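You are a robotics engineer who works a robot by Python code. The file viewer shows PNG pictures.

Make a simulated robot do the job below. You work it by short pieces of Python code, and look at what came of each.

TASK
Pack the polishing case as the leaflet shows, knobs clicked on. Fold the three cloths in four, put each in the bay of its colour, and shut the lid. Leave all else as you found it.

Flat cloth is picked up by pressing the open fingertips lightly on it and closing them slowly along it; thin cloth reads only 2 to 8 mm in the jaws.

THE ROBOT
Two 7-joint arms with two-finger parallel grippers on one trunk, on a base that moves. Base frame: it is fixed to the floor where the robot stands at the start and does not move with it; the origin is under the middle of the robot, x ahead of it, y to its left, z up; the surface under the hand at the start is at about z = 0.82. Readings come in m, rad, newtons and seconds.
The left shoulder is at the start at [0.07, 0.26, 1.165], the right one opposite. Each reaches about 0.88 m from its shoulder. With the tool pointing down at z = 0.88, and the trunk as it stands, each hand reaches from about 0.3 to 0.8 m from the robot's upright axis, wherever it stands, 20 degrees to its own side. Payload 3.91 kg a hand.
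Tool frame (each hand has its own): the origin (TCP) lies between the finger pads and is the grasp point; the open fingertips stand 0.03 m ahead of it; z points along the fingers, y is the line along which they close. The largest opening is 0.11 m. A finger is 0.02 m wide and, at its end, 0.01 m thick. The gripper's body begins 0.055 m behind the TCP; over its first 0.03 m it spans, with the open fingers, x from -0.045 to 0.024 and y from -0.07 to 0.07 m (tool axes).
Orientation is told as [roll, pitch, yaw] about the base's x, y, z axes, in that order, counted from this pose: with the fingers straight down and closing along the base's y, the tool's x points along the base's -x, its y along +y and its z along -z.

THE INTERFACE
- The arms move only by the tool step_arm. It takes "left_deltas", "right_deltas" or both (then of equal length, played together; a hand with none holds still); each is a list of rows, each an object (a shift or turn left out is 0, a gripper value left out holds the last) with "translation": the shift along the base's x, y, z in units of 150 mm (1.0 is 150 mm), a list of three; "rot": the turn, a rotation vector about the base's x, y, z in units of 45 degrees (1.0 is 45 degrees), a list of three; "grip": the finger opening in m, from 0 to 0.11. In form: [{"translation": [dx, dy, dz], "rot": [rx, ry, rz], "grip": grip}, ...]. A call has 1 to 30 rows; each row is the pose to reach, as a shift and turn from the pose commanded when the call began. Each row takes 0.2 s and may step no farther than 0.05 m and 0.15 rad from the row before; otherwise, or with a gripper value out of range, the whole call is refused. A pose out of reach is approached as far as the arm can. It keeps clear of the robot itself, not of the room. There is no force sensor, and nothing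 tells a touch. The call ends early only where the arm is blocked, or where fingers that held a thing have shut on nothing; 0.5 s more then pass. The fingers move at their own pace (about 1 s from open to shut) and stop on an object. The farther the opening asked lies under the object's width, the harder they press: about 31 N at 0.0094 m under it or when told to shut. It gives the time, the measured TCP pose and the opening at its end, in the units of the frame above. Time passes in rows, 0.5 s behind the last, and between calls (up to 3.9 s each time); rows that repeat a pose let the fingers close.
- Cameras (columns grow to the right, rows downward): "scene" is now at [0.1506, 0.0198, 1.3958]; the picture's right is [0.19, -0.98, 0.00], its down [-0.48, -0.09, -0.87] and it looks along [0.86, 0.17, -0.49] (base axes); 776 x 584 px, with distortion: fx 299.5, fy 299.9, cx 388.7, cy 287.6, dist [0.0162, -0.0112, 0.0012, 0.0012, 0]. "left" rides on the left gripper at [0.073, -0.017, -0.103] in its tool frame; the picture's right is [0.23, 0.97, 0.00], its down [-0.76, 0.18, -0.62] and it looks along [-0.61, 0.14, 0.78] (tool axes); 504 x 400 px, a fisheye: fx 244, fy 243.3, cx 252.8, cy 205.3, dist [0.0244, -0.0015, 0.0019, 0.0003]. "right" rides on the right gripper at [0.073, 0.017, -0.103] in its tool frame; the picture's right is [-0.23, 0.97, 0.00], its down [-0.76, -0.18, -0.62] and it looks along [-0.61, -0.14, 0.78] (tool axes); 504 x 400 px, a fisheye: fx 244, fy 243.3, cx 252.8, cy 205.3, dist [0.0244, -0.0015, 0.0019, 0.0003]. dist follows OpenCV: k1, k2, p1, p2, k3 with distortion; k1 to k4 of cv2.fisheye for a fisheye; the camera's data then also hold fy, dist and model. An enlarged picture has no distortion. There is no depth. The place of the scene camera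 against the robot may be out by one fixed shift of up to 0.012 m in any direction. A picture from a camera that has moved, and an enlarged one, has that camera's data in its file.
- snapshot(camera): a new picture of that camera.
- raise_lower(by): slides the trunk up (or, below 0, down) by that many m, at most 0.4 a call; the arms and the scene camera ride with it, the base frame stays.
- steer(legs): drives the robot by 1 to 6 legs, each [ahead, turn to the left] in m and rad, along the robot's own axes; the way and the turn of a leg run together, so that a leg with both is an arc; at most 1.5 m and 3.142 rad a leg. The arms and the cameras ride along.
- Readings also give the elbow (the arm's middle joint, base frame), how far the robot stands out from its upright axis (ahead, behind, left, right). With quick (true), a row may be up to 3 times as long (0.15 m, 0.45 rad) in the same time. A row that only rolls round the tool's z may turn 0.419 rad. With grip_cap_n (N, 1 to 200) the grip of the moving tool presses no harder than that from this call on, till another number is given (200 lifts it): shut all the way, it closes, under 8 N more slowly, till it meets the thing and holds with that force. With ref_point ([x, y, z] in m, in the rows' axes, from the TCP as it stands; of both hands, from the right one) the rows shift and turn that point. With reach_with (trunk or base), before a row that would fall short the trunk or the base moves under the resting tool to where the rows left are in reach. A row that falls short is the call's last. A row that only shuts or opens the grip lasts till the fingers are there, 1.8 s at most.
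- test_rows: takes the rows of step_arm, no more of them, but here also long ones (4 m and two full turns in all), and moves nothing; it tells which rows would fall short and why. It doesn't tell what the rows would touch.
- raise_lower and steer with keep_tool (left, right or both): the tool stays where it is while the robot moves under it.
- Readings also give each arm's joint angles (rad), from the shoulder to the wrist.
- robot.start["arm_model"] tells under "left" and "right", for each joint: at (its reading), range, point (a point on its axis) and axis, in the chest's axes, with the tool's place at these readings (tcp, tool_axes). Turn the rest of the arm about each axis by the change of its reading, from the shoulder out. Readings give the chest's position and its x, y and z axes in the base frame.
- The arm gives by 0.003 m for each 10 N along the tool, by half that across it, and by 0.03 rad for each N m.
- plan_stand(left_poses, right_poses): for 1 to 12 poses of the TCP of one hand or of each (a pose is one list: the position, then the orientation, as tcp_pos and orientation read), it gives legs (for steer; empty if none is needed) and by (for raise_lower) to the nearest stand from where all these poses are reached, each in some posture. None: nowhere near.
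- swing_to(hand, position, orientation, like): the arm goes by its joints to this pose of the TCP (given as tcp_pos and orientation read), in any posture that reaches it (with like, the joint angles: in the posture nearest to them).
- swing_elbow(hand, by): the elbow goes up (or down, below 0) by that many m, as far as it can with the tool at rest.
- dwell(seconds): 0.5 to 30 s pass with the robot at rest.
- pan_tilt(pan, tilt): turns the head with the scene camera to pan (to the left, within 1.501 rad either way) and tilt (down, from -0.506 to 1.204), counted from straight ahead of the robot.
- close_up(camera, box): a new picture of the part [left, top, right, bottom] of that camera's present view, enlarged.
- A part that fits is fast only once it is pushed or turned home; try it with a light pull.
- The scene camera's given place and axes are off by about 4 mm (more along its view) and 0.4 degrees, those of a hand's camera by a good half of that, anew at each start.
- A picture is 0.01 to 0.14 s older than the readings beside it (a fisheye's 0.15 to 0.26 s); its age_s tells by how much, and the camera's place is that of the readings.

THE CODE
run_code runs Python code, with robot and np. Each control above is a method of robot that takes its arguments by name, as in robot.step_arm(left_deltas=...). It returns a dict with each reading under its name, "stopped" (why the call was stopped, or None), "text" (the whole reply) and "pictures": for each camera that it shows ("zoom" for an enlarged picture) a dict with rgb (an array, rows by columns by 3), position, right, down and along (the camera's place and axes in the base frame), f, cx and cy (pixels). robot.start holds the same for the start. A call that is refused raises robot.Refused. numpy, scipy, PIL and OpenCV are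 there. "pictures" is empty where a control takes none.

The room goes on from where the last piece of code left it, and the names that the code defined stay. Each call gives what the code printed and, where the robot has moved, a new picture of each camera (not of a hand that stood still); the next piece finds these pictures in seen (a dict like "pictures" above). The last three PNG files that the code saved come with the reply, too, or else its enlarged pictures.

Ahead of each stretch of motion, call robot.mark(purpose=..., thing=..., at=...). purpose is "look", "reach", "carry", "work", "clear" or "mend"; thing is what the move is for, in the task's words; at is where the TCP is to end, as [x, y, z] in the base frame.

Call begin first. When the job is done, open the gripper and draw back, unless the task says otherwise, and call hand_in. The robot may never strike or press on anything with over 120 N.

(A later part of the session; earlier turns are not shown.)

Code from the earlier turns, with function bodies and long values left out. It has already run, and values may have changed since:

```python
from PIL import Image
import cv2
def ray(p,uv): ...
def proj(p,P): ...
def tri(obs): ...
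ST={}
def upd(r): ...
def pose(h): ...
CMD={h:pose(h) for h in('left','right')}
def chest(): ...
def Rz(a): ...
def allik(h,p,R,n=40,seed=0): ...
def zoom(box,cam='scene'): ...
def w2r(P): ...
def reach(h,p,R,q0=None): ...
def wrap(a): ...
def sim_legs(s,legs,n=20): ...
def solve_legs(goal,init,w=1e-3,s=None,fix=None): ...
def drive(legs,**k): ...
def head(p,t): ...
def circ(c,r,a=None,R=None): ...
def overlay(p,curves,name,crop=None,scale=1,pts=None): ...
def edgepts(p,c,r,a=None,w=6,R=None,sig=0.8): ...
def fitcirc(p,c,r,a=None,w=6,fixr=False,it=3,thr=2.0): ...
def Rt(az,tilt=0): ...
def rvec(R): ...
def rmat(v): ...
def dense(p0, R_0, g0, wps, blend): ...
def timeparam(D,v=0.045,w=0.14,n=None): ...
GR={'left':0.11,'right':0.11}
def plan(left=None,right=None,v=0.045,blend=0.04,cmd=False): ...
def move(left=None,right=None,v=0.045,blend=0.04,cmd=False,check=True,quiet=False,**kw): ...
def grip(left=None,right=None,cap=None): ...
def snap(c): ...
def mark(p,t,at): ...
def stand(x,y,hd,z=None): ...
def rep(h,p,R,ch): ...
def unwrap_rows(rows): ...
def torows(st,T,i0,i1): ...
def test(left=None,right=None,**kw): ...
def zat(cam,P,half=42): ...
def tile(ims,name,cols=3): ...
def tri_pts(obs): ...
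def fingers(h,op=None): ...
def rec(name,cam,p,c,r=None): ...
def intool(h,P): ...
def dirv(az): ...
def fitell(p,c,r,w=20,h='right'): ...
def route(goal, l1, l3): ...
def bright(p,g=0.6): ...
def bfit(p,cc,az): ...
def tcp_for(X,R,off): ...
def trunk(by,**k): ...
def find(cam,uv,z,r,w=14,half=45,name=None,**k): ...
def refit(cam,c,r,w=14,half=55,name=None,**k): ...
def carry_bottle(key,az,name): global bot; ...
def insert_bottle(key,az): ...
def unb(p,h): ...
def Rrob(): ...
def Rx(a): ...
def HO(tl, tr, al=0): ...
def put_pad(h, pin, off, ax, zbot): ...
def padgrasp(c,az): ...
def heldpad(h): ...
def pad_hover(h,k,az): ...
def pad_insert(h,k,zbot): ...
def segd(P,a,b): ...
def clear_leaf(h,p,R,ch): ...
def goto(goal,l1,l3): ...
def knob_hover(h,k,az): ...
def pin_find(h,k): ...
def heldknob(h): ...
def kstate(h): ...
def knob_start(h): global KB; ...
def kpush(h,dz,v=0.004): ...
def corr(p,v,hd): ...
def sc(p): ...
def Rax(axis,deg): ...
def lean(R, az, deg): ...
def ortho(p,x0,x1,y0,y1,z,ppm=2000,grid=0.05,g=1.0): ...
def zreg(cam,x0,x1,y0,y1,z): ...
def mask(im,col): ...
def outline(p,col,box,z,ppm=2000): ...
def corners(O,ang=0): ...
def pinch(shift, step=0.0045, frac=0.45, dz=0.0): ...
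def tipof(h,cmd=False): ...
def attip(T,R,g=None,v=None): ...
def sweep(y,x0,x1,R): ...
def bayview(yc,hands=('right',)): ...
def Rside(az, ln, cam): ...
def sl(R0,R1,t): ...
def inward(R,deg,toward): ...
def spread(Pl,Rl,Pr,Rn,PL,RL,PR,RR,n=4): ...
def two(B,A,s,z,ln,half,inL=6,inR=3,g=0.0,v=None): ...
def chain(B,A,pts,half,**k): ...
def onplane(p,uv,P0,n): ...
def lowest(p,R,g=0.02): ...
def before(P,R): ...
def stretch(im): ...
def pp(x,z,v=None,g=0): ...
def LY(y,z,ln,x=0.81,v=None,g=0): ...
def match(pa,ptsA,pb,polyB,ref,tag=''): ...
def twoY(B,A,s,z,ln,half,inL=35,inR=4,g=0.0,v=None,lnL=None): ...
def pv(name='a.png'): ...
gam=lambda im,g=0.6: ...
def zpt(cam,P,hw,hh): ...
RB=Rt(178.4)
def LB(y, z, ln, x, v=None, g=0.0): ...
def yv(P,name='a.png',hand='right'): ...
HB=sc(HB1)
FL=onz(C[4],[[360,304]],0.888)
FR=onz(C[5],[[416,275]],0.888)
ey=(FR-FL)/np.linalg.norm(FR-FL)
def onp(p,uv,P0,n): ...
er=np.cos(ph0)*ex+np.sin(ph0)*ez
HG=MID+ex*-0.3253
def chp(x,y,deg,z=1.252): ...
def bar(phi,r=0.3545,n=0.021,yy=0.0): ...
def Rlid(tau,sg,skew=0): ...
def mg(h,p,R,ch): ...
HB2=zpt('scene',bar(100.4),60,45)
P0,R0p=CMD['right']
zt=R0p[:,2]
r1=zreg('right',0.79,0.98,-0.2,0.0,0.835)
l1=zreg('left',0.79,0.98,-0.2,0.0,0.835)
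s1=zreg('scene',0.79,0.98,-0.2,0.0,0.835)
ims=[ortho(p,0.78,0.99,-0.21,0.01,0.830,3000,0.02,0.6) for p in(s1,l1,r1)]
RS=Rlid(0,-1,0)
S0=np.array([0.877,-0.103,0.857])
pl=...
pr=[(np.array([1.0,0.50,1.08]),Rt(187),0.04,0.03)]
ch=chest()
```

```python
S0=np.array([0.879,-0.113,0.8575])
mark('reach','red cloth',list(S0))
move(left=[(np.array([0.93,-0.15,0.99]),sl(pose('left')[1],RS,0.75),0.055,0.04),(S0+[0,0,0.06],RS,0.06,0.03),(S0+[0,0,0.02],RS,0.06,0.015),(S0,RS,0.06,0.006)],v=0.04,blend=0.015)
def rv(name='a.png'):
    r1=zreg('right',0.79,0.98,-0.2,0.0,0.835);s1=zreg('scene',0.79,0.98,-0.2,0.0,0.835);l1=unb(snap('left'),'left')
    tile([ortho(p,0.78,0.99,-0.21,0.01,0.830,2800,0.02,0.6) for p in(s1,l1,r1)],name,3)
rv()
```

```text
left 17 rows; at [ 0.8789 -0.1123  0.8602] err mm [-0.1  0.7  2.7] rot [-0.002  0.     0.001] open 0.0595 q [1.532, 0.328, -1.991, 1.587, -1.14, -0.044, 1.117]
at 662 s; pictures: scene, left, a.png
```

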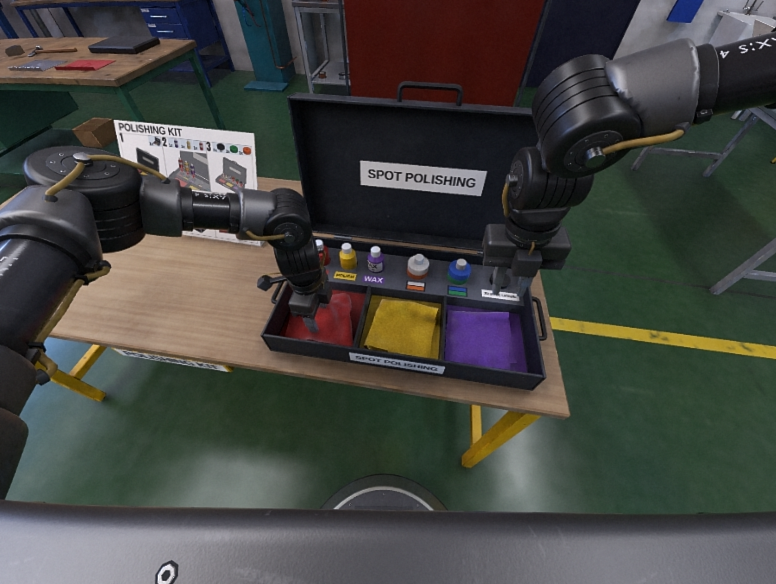

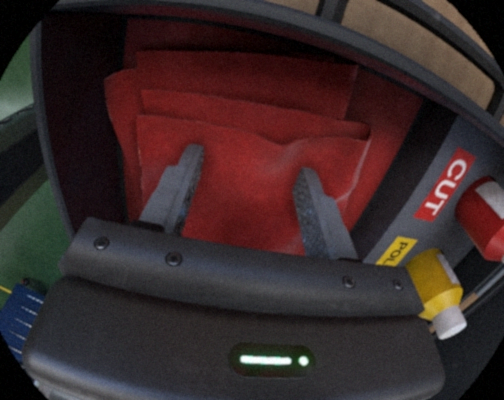

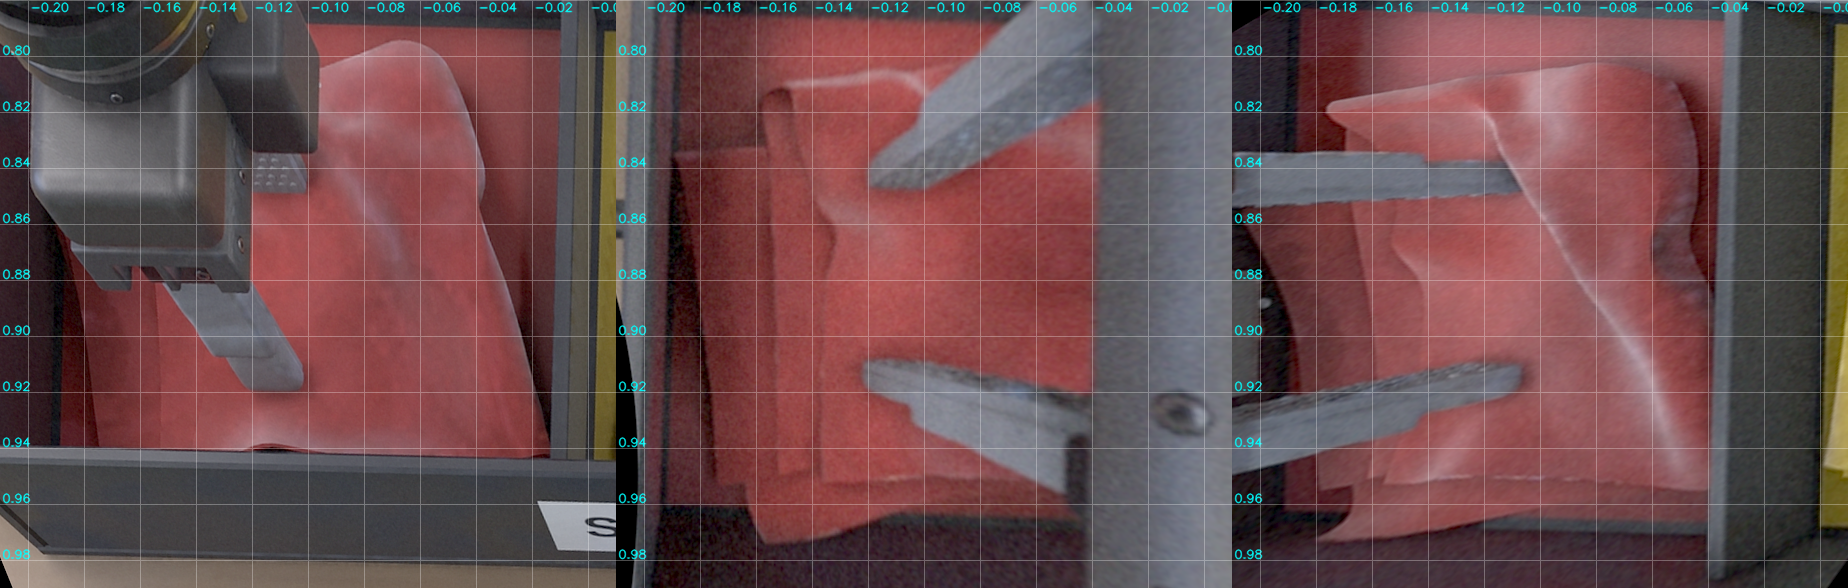

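```python
mark('work','red cloth',[0.888,-0.14,0.859])
move(left=[(np.array([0.8795,-0.115,0.8592]),RS,0.06,0.003),(np.array([0.885,-0.128,0.8592]),RS,0.06,0.004)],v=0.004,blend=0.002)
rv()
```

```text
left 6 rows; at [ 0.8847 -0.1263  0.8602] err mm [-0.3  1.7  1. ] rot [ 0.002  0.002 -0.001] open 0.0595 q [1.534, 0.37, -1.993, 1.621, -1.134, -0.056, 1.105]
at 664 s; pictures: scene, left, a.png
```

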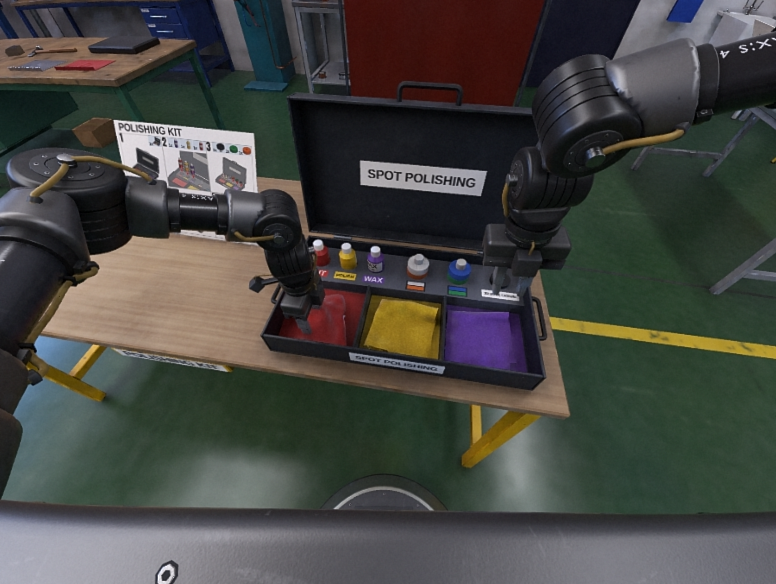

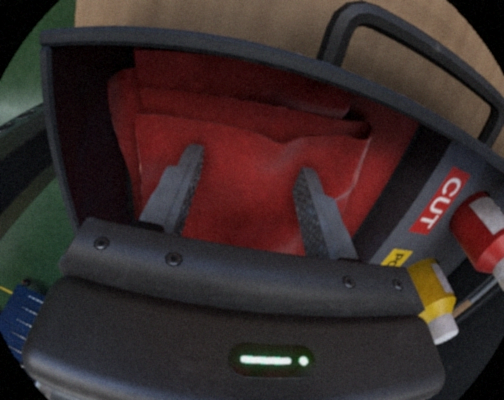

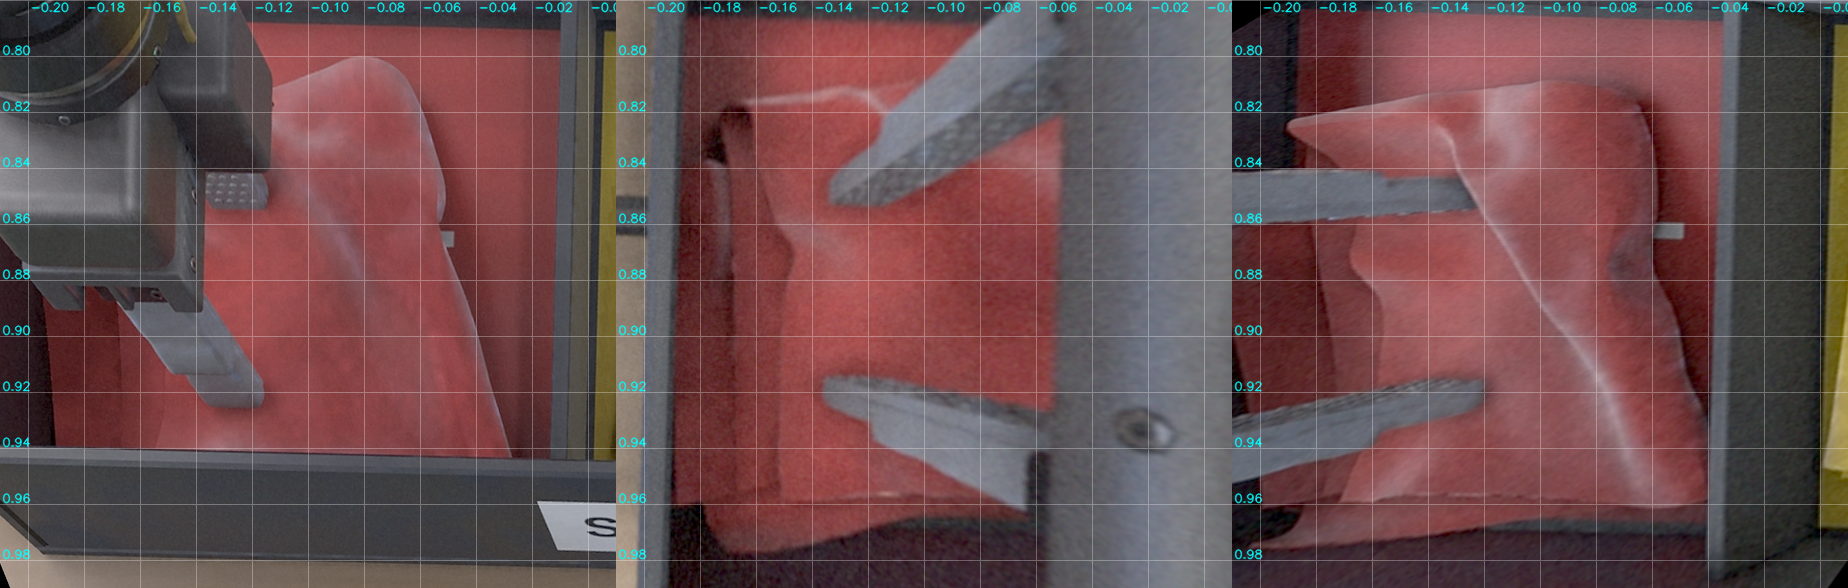

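```python
mark('mend','red cloth',[0.87,-0.104,0.859])
RS2=Rz(np.radians(-9))@RS
move(left=[(np.array([0.870,-0.1035,0.8592]),RS2,0.06,0.004)],v=0.004)
rv()
```

```text
left 8 rows; at [ 0.8709 -0.1067  0.86  ] err mm [ 0.9 -3.2  0.8] rot [-0.002  0.003  0.001] open 0.0595 q [1.539, 0.3, -2.005, 1.55, -1.127, -0.024, 0.953]
at 666 s; pictures: scene, left, a.png
```

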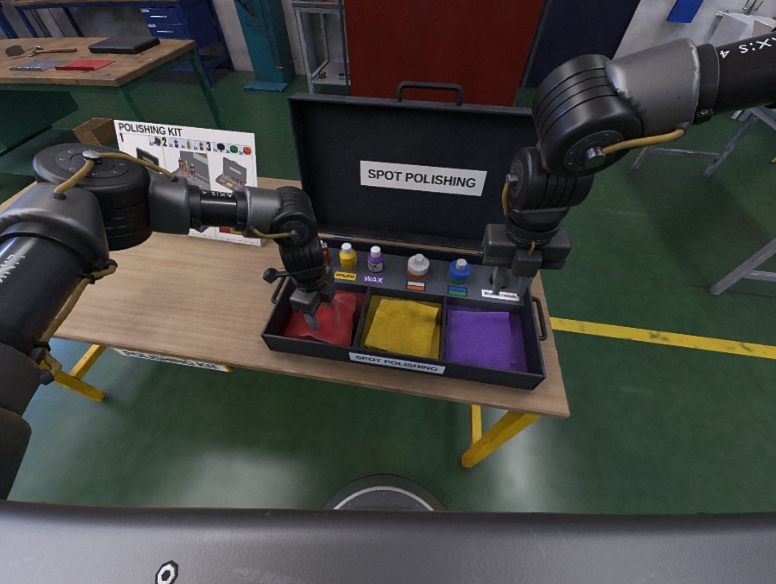

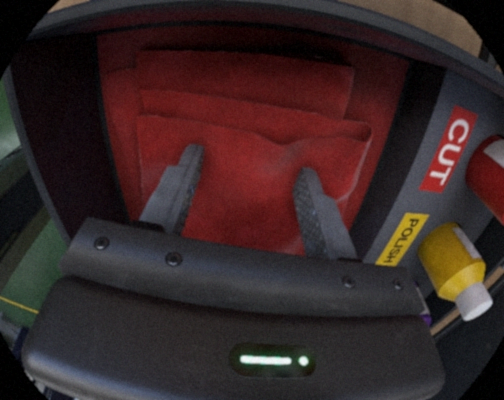

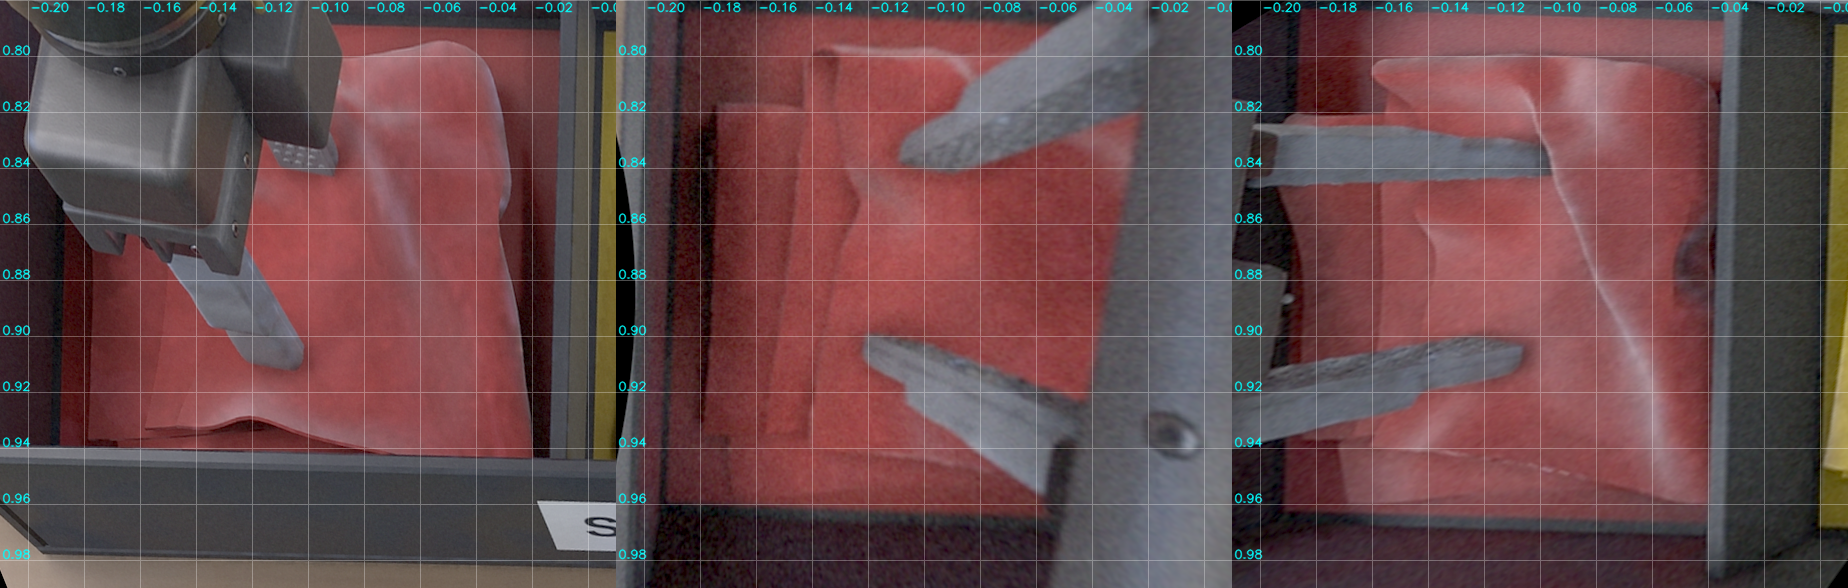

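```python
H2=sc(HB2)
print(proj(H2,[bar(100.4),bar(100.4,0.3249,0.021,-0.06),bar(100.4,0.3249,0.021,0.06)]))
print(tri([(HB,[[206,395]]),(H2,[[183,401]])]),tri([(HB,[[657,342]]),(H2,[[568,427]])]),bar(100.4,0.3249,0.021,-0.06),bar(100.4,0.3249,0.021,0.06))
SK=30
def tauf(f): return np.interp(f,[0,12,25,40,55,80,100.4],[32,30,28,30,35,42,45])
def HP(f,back=0.0,g=0.0,v=None,dep=0.017):
    R=Rlid(tauf(f),-1,SK);return (bar(f)+(dep-0.03-back)*R[:,2],R,g,v)
ch=chest()
for f in(100.4,90,80,60,40,25,12,0): P=HP(f);print(f,P[0].round(3),rep('left',P[0],P[1],ch))
P=HP(100.4,0.07);print(P[0],rep('left',P[0],P[1],ch))
for pp in([0.95,0.56,1.02],[1.0,0.58,1.0],[0.98,0.55,0.98]): print(rep('right',np.array(pp),Rt(175),ch))
```

```text
[[373.5185 308.5423]
 [172.0385 407.9798]
 [555.1121 434.817 ]]
(array([0.6174, 0.0443, 1.2217]), [0.00044782055104181323, 0.0004478205510416266]) (array([0.6232, 0.157 , 1.2232]), [0.0002759942845514687, 0.0002759942845513789]) [0.5773 0.037  1.2058] [0.5801 0.1569 1.2058]
100.4 [0.581 0.09  1.243] (array([ 1.89, -0.17, -2.  ,  0.49, -0.57,  0.52,  0.81]), 0.23, 'elbow', array([ 0.98, -0.11,  1.36]), 'wrist', array([ 0.7 , -0.01,  1.36]))
90 [0.645 0.089 1.253] (array([ 1.92,  0.06, -1.68,  1.01, -0.79,  0.16,  0.8 ]), 0.46, 'elbow', array([ 0.99, -0.19,  1.38]), 'wrist', array([ 0.76, -0.01,  1.37]))
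80 [0.706 0.087 1.251] (array([ 1.96,  0.18, -1.65,  1.36, -0.83,  0.03,  0.98]), 0.58, 'elbow', array([ 1.  , -0.24,  1.39]), 'wrist', array([ 0.81, -0.01,  1.37]))
60 [0.824 0.085 1.217] (array([ 2.01,  0.3 , -1.65,  1.85, -0.89, -0.11,  1.33]), 0.58, 'elbow', array([ 1.02, -0.28,  1.41]), 'wrist', array([ 0.92, -0.01,  1.35]))
40 [0.921 0.082 1.144] (array([ 1.97,  0.31, -1.69,  2.2 , -0.91, -0.27,  1.62]), 0.32, 'elbow', array([ 1.01, -0.28,  1.39]), 'wrist', array([ 1.  , -0.01,  1.29]))
25 [0.975 0.081 1.069] (array([ 1.86,  0.25, -1.79,  2.36, -0.91, -0.51,  1.74]), 0.15, 'elbow', array([ 0.99, -0.26,  1.35]), 'wrist', array([ 1.05, -0.02,  1.21]))
12 [1.006 0.08  0.994] (array([ 1.66,  0.19, -1.9 ,  2.41, -0.92, -0.82,  1.71]), 0.11, 'elbow', array([ 0.97, -0.24,  1.28]), 'wrist', array([ 1.09, -0.02,  1.14]))
0 [1.018 0.08  0.921] (array([ 1.28,  0.29, -1.82,  2.32, -0.89, -1.02,  1.32]), 0.19, 'elbow', array([ 1.  , -0.28,  1.14]), 'wrist', array([ 1.1 , -0.02,  1.06]))
[0.6232 0.0544 1.2857] (array([ 1.96,  0.06, -1.71,  0.87, -0.79,  0.28,  0.72]), 0.46, 'elbow', array([ 0.99, -0.19,  1.39]), 'wrist', array([ 0.74, -0.04,  1.4 ]))
(array([ 2.27,  1.31, -2.31,  2.1 , -1.44,  0.12, -0.63]), 0.03, 'elbow', array([1.13, 0.7 , 1.31]), 'wrist', array([0.95, 0.56, 1.21]))
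('none', array([ 0.32, -0.51, -0.25]))
(array([ 2.04,  1.38, -2.16,  2.2 , -1.42,  0.  , -0.57]), 0.04, 'elbow', array([1.14, 0.71, 1.28]), 'wrist', array([0.98, 0.55, 1.17]))
at 666 s; pictures: none, as the robot has not moved
```

```python
P0=pose('left')[0];Pp=HP(100.4,0.075,0.024,0.03,0.013)
mark('reach','lid handle',list(Pp[0]))
pl=[(P0+[0,0,0.02],RS2,0.06,0.012),(P0+[-0.003,0.005,0.12],RS2,0.05,0.04),(np.array([0.77,-0.02,1.20]),sl(RS2,Pp[1],0.7),0.03,0.045),(Pp[0]+[0.03,-0.015,0.005],Pp[1],0.024,0.04),Pp]
pr=[(np.array([0.90,0.53,1.05]),lean(Rt(180),270,10),0.04,0.025)]
print(rep('right',pr[0][0],pr[0][1],chest()))
move(left=pl,right=pr,v=0.045,blend=0.02)
LA=unb(snap('left'),'left');SA=zpt('scene',bar(100.4),60,45)
ims=[gam(zpt('scene',[0.88,yc,0.835],55,45)['rgb'],0.7) for yc in(-0.10,)]
tile(ims+[gam(SA['rgb'],0.6)],'a.png',2)
```

```text
(array([ 2.21,  1.23, -2.21,  1.91, -1.35,  0.31, -0.8 ]), 0.11, 'elbow', array([1.11, 0.69, 1.33]), 'wrist', array([0.9 , 0.56, 1.24]))
left 16 rows; at [0.6281 0.05   1.287 ] err mm [-0.5  0.2 -4.2] rot [-0.006 -0.007 -0.002] open 0.0244 q [1.976, 0.084, -1.712, 0.909, -0.796, 0.281, 0.73]
right 16 rows; at [0.8986 0.5303 1.0498] err mm [-1.4  0.3 -0.2] rot [-0.001 -0.005  0.002] open 0.041 q [2.327, 1.194, -2.377, 1.918, -1.279, 0.34, -0.785]
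at 671 s; pictures: scene, right, left, a.png
```

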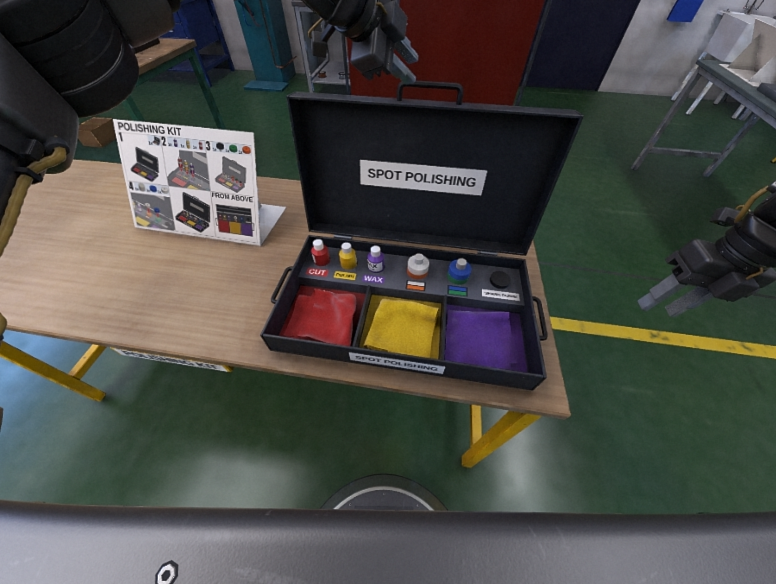

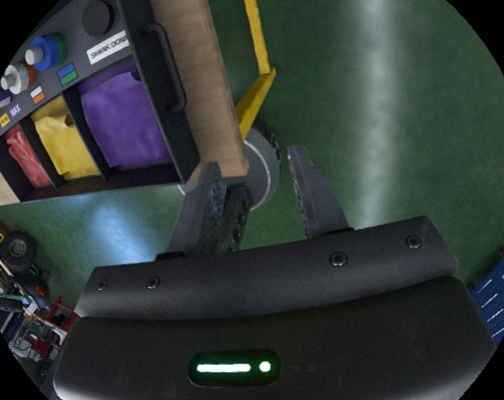

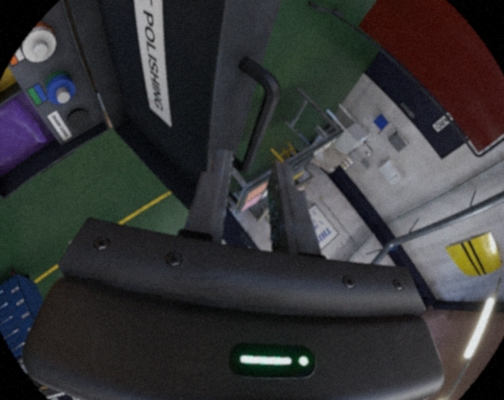

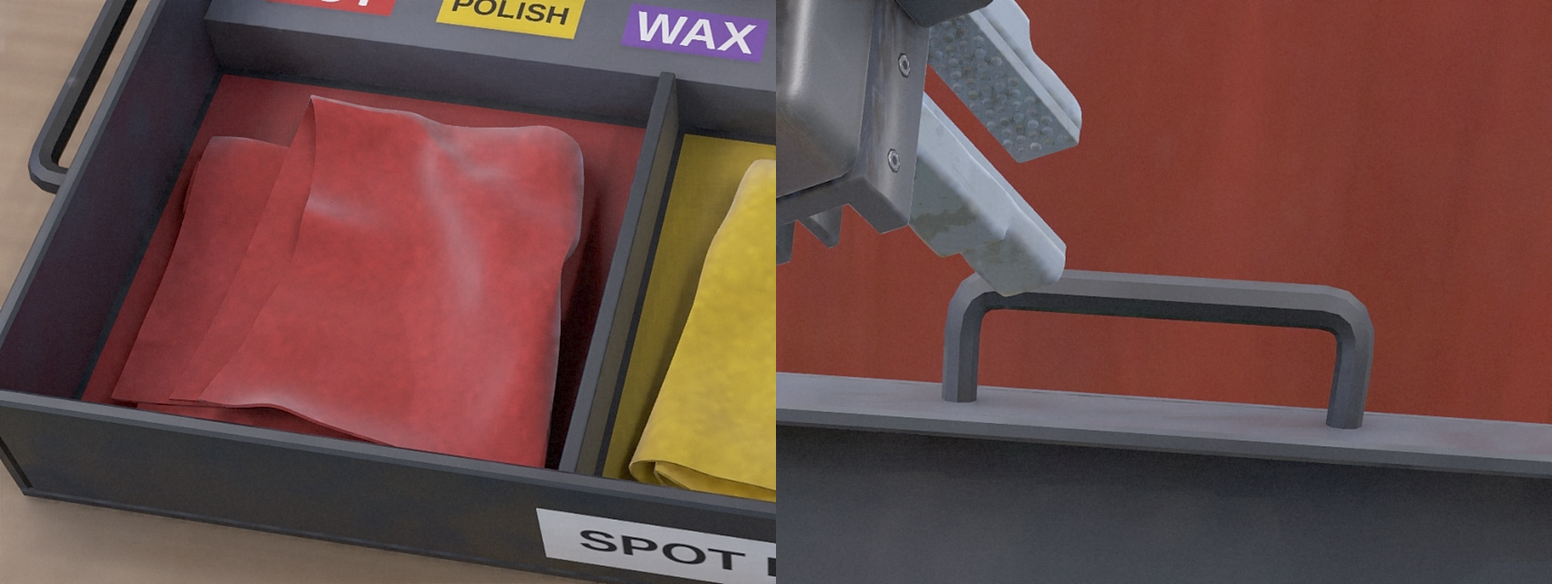

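```python
z1=zoom([108,112,268,250],'scene');z2=zoom([295,225,535,310],'scene')
tile([gam(z1['rgb'],0.8),gam(z2['rgb'],0.7)],'a.png',2)
LZ=unb(zoom([195,40,315,200],'left'),'left')
im=gam(LZ['rgb'],0.5).copy()
for P in [bar(100.4,yy=y) for y in(-0.05,-0.025,0,0.025,0.05)]+[bar(100.4,0.3249,0.021,y) for y in(-0.06,0.06)]:
    u=np.ravel(proj(LZ,[P]));cv2.circle(im,(int(u[0]),int(u[1])),3,(255,0,0),-1)
Image.fromarray(cv2.resize(im,None,fx=2,fy=2)).save('b.png');print(im.shape,pose('left')[0],CMD['left'][0])
```

```text
(504, 504, 3) [0.6281 0.05   1.287 ] [0.6286 0.0498 1.2912]
at 671 s; pictures: a.png, b.png
```

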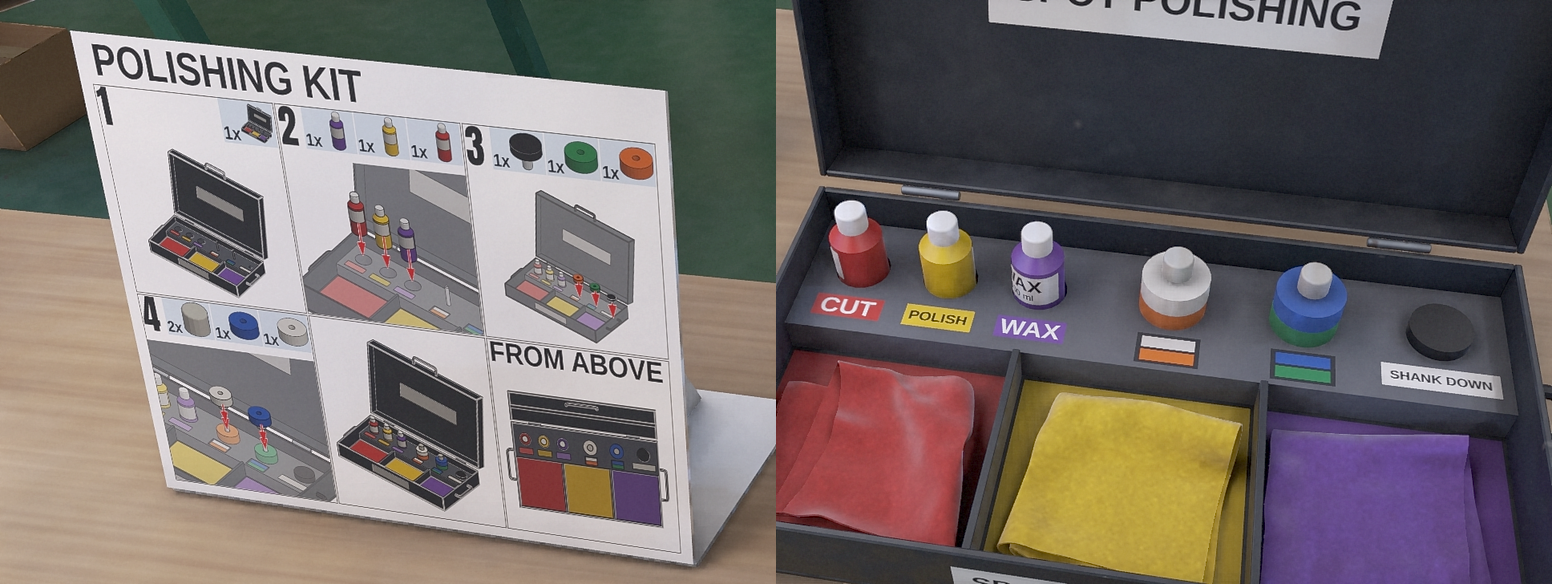

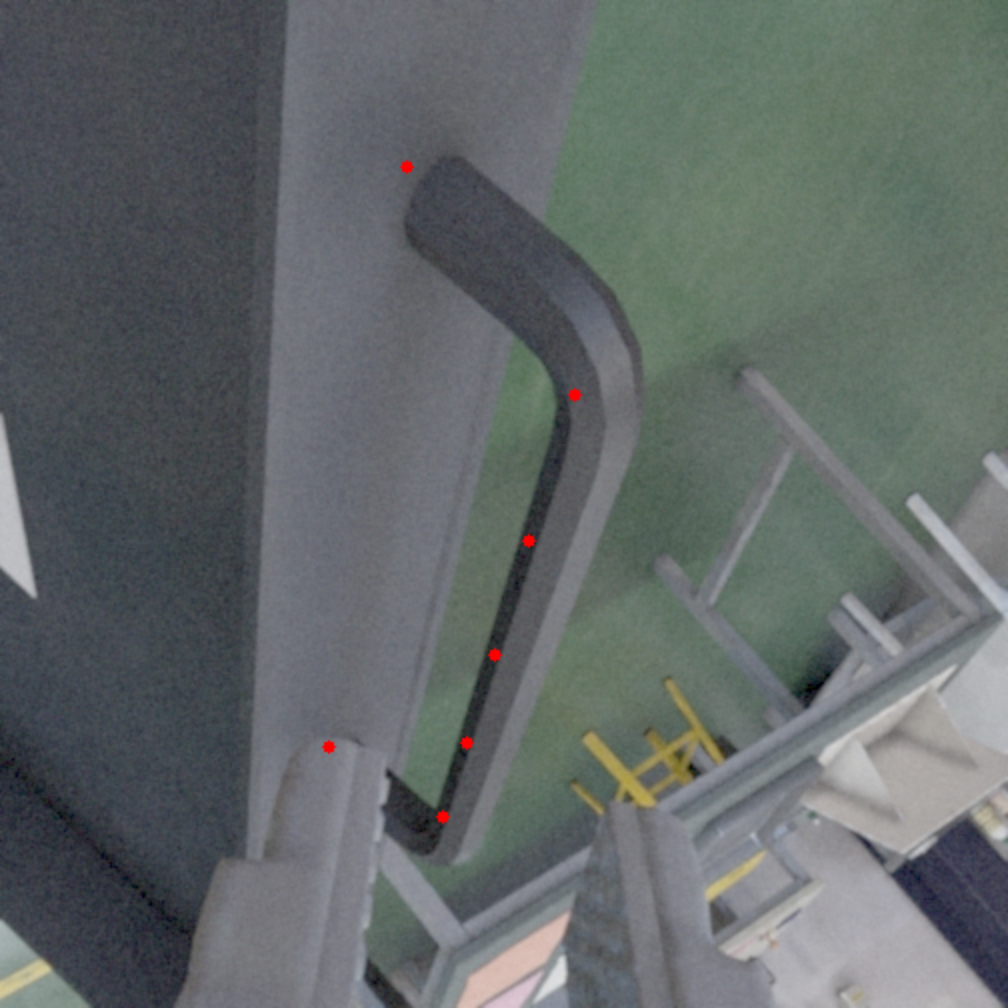

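```python
SAc=sc(SA)
print('foot',tri([(LZ,[[220,101.5]]),(SAc,[[184,398]])]),bar(100.4,0.3249,0.021,-0.06))
def plane(p,a,b):
    v=ray(p,[a,b]);n=np.cross(v[0],v[1]);n/=np.linalg.norm(n);return n,n@np.array(p['position'])
n1,d1=plane(LZ,[293,230],[244,375]);n2,d2=plane(SAc,[260,290],[520,306])
B0=bar(100.4);X=np.linalg.solve(np.array([n1,n2,ey]),[d1,d2,ey@B0]);print(X,B0,X-B0,np.degrees(np.arccos(abs(n1@n2))),np.cross(n1,n2)/np.linalg.norm(np.cross(n1,n2)))
R=HP(100.4)[1];print('tool y',R[:,1],'offset along closing',(X-B0)@R[:,1],'along z',(X-B0)@R[:,2],'hand-camera plane offset',n1,d1-n1@B0)
# how the scene camera sees the fingertips now against the arm's reading
pl_,Rl_=pose('left')
for s in(-1,1):
    for xx in(-0.008,0.008): print(s,xx,np.ravel(proj(SAc,[pl_+Rl_@[xx,s*0.0122,0.03]])))
```

```text
foot (array([0.5739, 0.0405, 1.2076]), [0.0008426106993923226, 0.0008426106993923146]) [0.5773 0.037  1.2058]
[0.5672 0.0972 1.2352] [0.5733 0.0971 1.2349] [-0.0061  0.0001  0.0003] 19.157252064857882 [0.0235 0.9997 0.0026]
tool y [-0.7069  0.0166  0.7071] offset along closing 0.0045619219461295645 along z 0.0035525970842470145 hand-camera plane offset [ 0.5906 -0.0118 -0.8069] -0.003881179217370967
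-1 -0.008 [287.0836 247.7675]
-1 0.008 [238.4778 261.3498]
1 -0.008 [298.5114 153.9329]
1 0.008 [249.4839 169.1486]
at 671 s; pictures: none, as the robot has not moved
```

```python
Bst=B0+[-0.0045,0,0.0012];Rg=HP(100.4)[1]
def GP(back,off=0.002,dep=0.013): return Bst+(dep-0.03-back)*Rg[:,2]+off*Rg[:,1]
mark('reach','lid handle',list(GP(0)))
move(left=[(GP(0.03),Rg,0.024,0.012)],v=0.012)
LZ2=unb(zoom([195,40,315,240],'left'),'left');SB=sc(zpt('scene',bar(100.4),60,45))
im=gam(LZ2['rgb'],0.5).copy()
for P in [Bst+y*ey for y in(-0.05,-0.025,0,0.025,0.05)]+[Bst-0.0296*er-0.06*ey]:
    u=np.ravel(proj(LZ2,[P]));cv2.circle(im,(int(u[0]),int(u[1])),2,(255,0,0),-1)
Image.fromarray(cv2.resize(im,None,fx=2,fy=2)).save('b.png');Image.fromarray(gam(SB['rgb'],0.6)).save('a.png')
```

```text
left 5 rows; at [0.596  0.0731 1.2664] err mm [0.4 0.2 0.1] rot [ 0.     0.002 -0.005] open 0.0244 q [1.925, -0.072, -1.785, 0.621, -0.738, 0.396, 0.667]
at 672 s; pictures: scene, left, b.png, a.png
```

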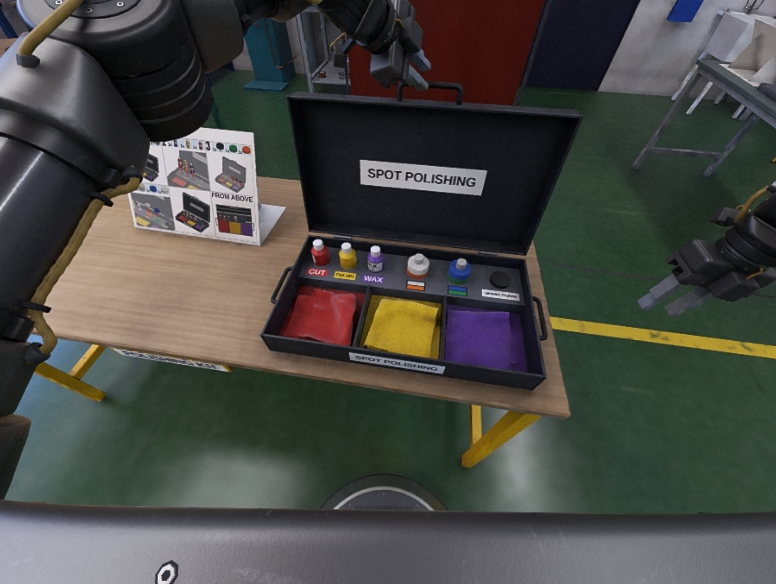

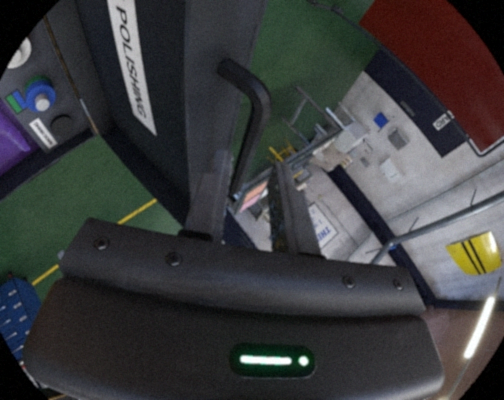

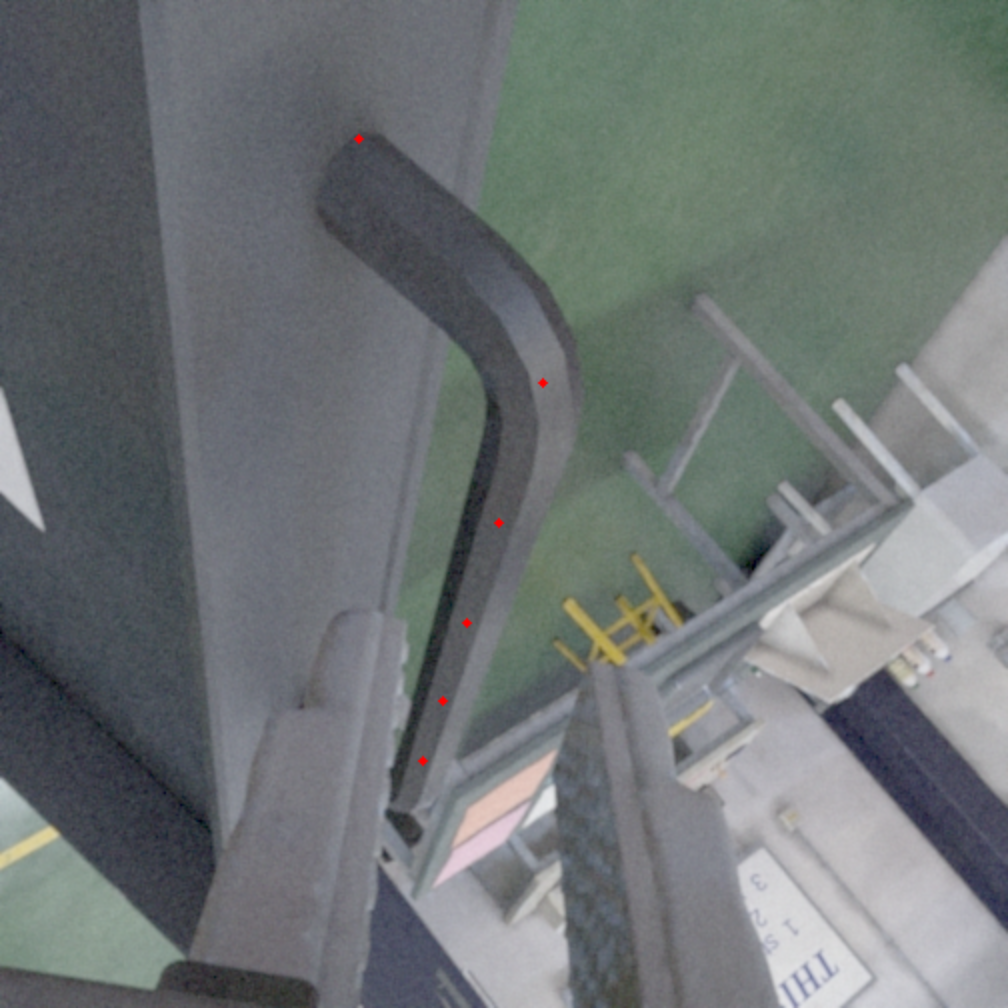

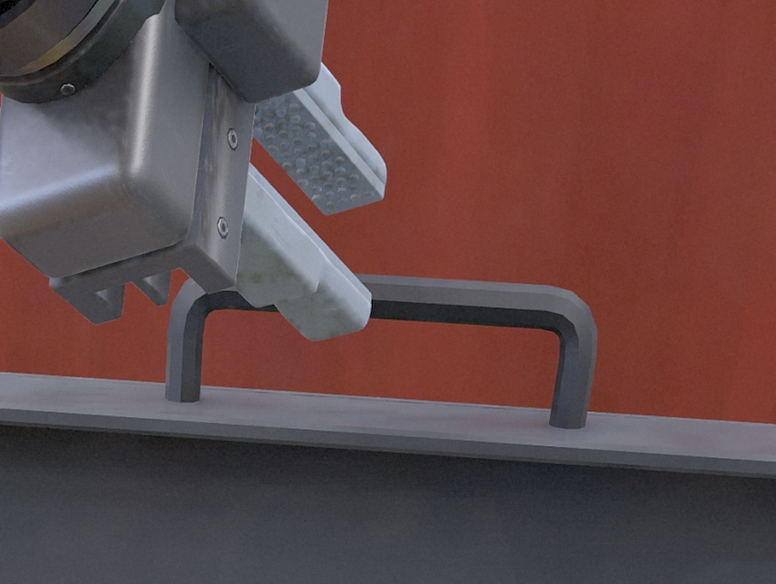

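```python
F,e=tri([(LZ,[[220,101.5]]),(LZ2,[[178.5,90]])]);print(F,e,'model',Bst-0.0296*er-0.06*ey)
F2,e=tri([(LZ2,[[178.5,90]]),(SB,[[183,399]])]);print(F2,e)
# case corners seen from the present stand, to refresh the hinge
zs=[sc(zpt('scene',P,14,11)) for P in(FL,FR,HG-0.19*ey,HG+0.19*ey)]
ims=[]
for z,P in zip(zs,(FL,FR,HG-0.19*ey,HG+0.19*ey)):
    im=gam(z['rgb'],0.55).copy()
    for Q in ([P] if P[0]>0.9 else [P+t*ey for t in(-0.015,0,0.015)]):
        u=np.ravel(proj(z,[Q]));cv2.circle(im,(int(u[0]),int(u[1])),4,(255,0,0),-1)
    ims.append(im)
tile(ims,'a.png',2)
```

```text
[0.5731 0.0413 1.2076] [0.00013141855355287558, 0.0001314185535526423] model [0.5728 0.037  1.207 ]
[0.5737 0.0404 1.2073] [0.0008321033577176127, 0.0008321033577173452]
at 672 s; pictures: a.png
```

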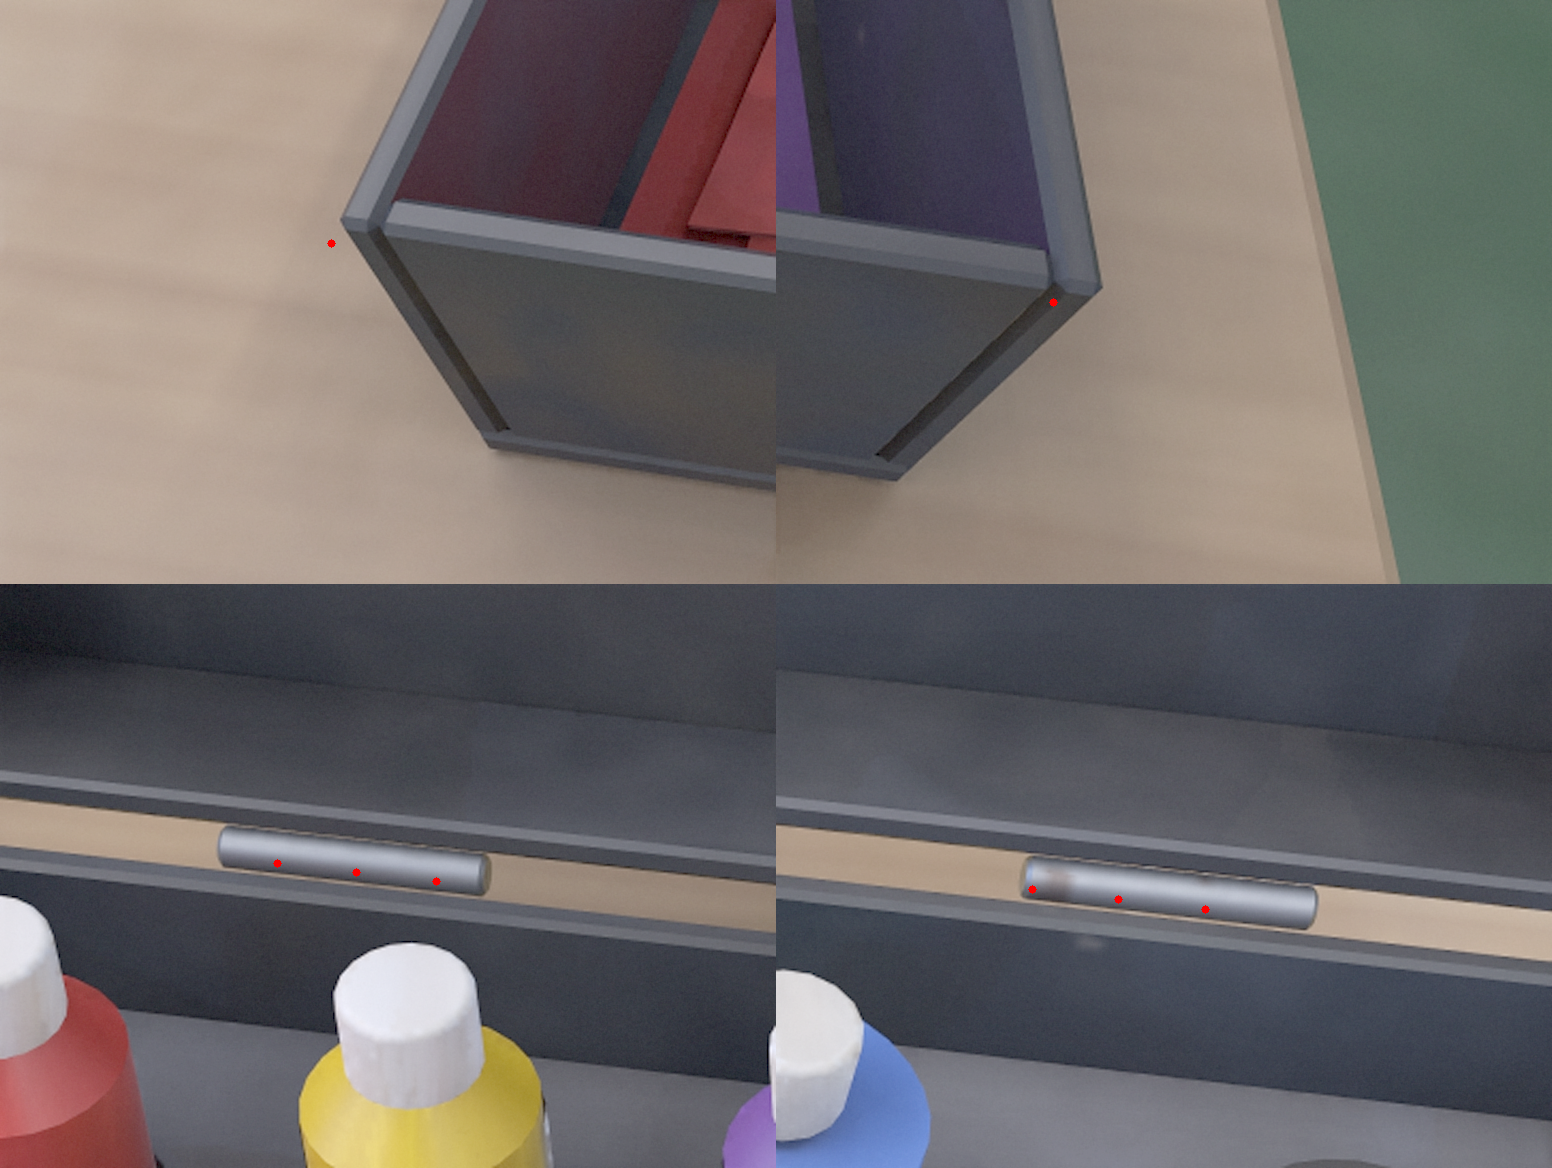

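```python
HG=HG+np.array([-0.0043,0,0.001]);print(bar(100.4),Bst)
arc=[HP(f,0,0.0,0.02,0.014) for f in np.arange(96,-0.1,-4)]
move(left=[(GP(0,0.002,0.014),Rg,0.023,0.007)],v=0.007)
mark('work','lid',list(arc[-1][0]))
rows=[{'translation':[float(x) for x in -0.002*Rg[:,1]/0.15],'grip':0.016},{'translation':[float(x) for x in -0.002*Rg[:,1]/0.15],'grip':0.0}]
rows+= [dict(rows[-1])]*3
r=upd(robot.step_arm(left_deltas=rows,grip_cap_n=20));CMD['left']=(CMD['left'][0]-0.002*Rg[:,1],Rg);GR['left']=0.0
print(ST['left_opening'],r['stopped'],(pose('left')[0]-CMD['left'][0])*1000)
print(test(left=arc,v=0.02,blend=0.005))
Image.fromarray(gam(zpt('scene',bar(100.4),60,45)['rgb'],0.6)).save('a.png')
```

```text
[0.569  0.0971 1.2359] [0.5688 0.0971 1.2361]
left 6 rows; at [0.577  0.0891 1.2475] err mm [-0.   0.2  0.2] rot [ 0.001 -0.001  0.002] open 0.0244 q [1.878, -0.222, -1.962, 0.354, -0.637, 0.569, 0.723]
0.0108 None [ 0.7584  0.8432 -1.4831]
(32, 'every row is in reach')
at 675 s; pictures: scene, left, a.png
```

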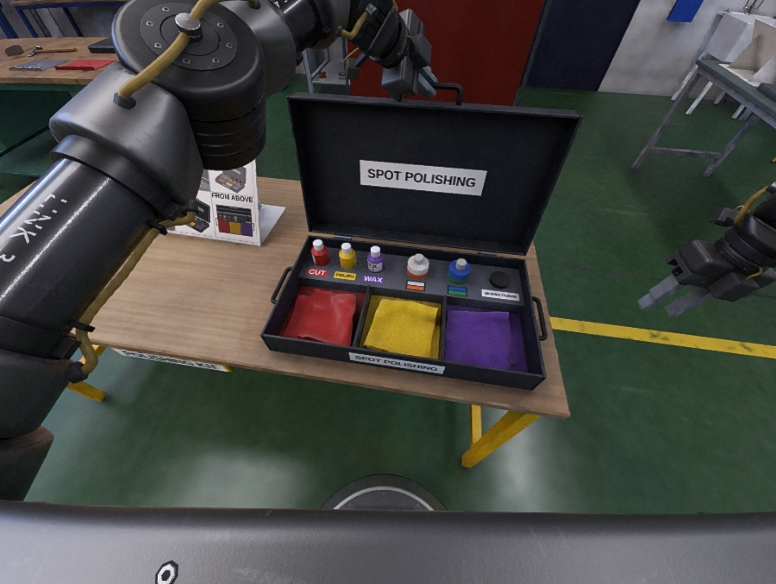

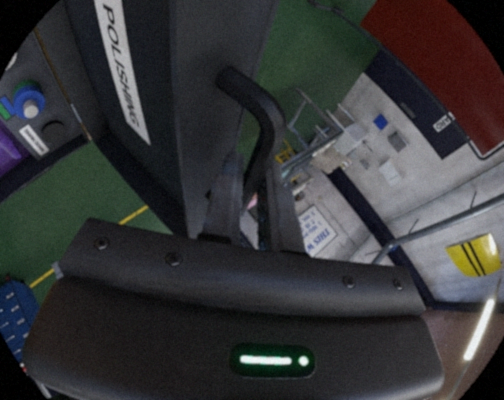

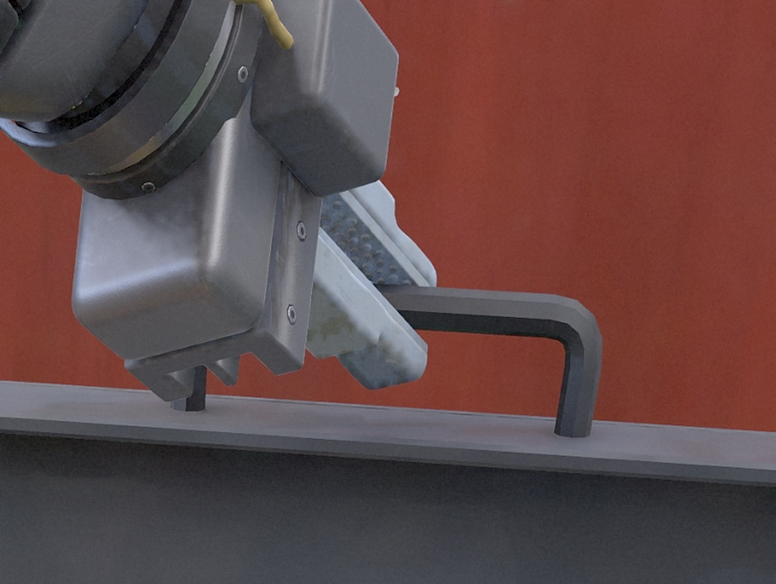

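```python
move(left=[HP(f,0,0.0,0.02,0.014) for f in np.arange(96,51,-4)],v=0.02,blend=0.005)
LZ3=unb(zoom([195,40,315,240],'left'),'left')
im=gam(LZ3['rgb'],0.5).copy()
for P in [bar(52,yy=y) for y in(-0.05,-0.025,0,0.025,0.05)]+[bar(52,0.3249,0.021,-0.056)]:
    u=np.ravel(proj(LZ3,[P]));cv2.circle(im,(int(u[0]),int(u[1])),2,(255,0,0),-1)
tile([im,gam(zpt('scene',bar(52),70,55)['rgb'],0.6)],'a.png',2)
```

```text
left 16 rows; at [0.863  0.0814 1.1974] err mm [ 0.1 -0.8  2.6] rot [-0.001  0.008  0.002] open 0.0108 q [1.911, 0.326, -1.501, 1.997, -1.045, -0.187, 1.424]
at 679 s; pictures: scene, left, a.png
```

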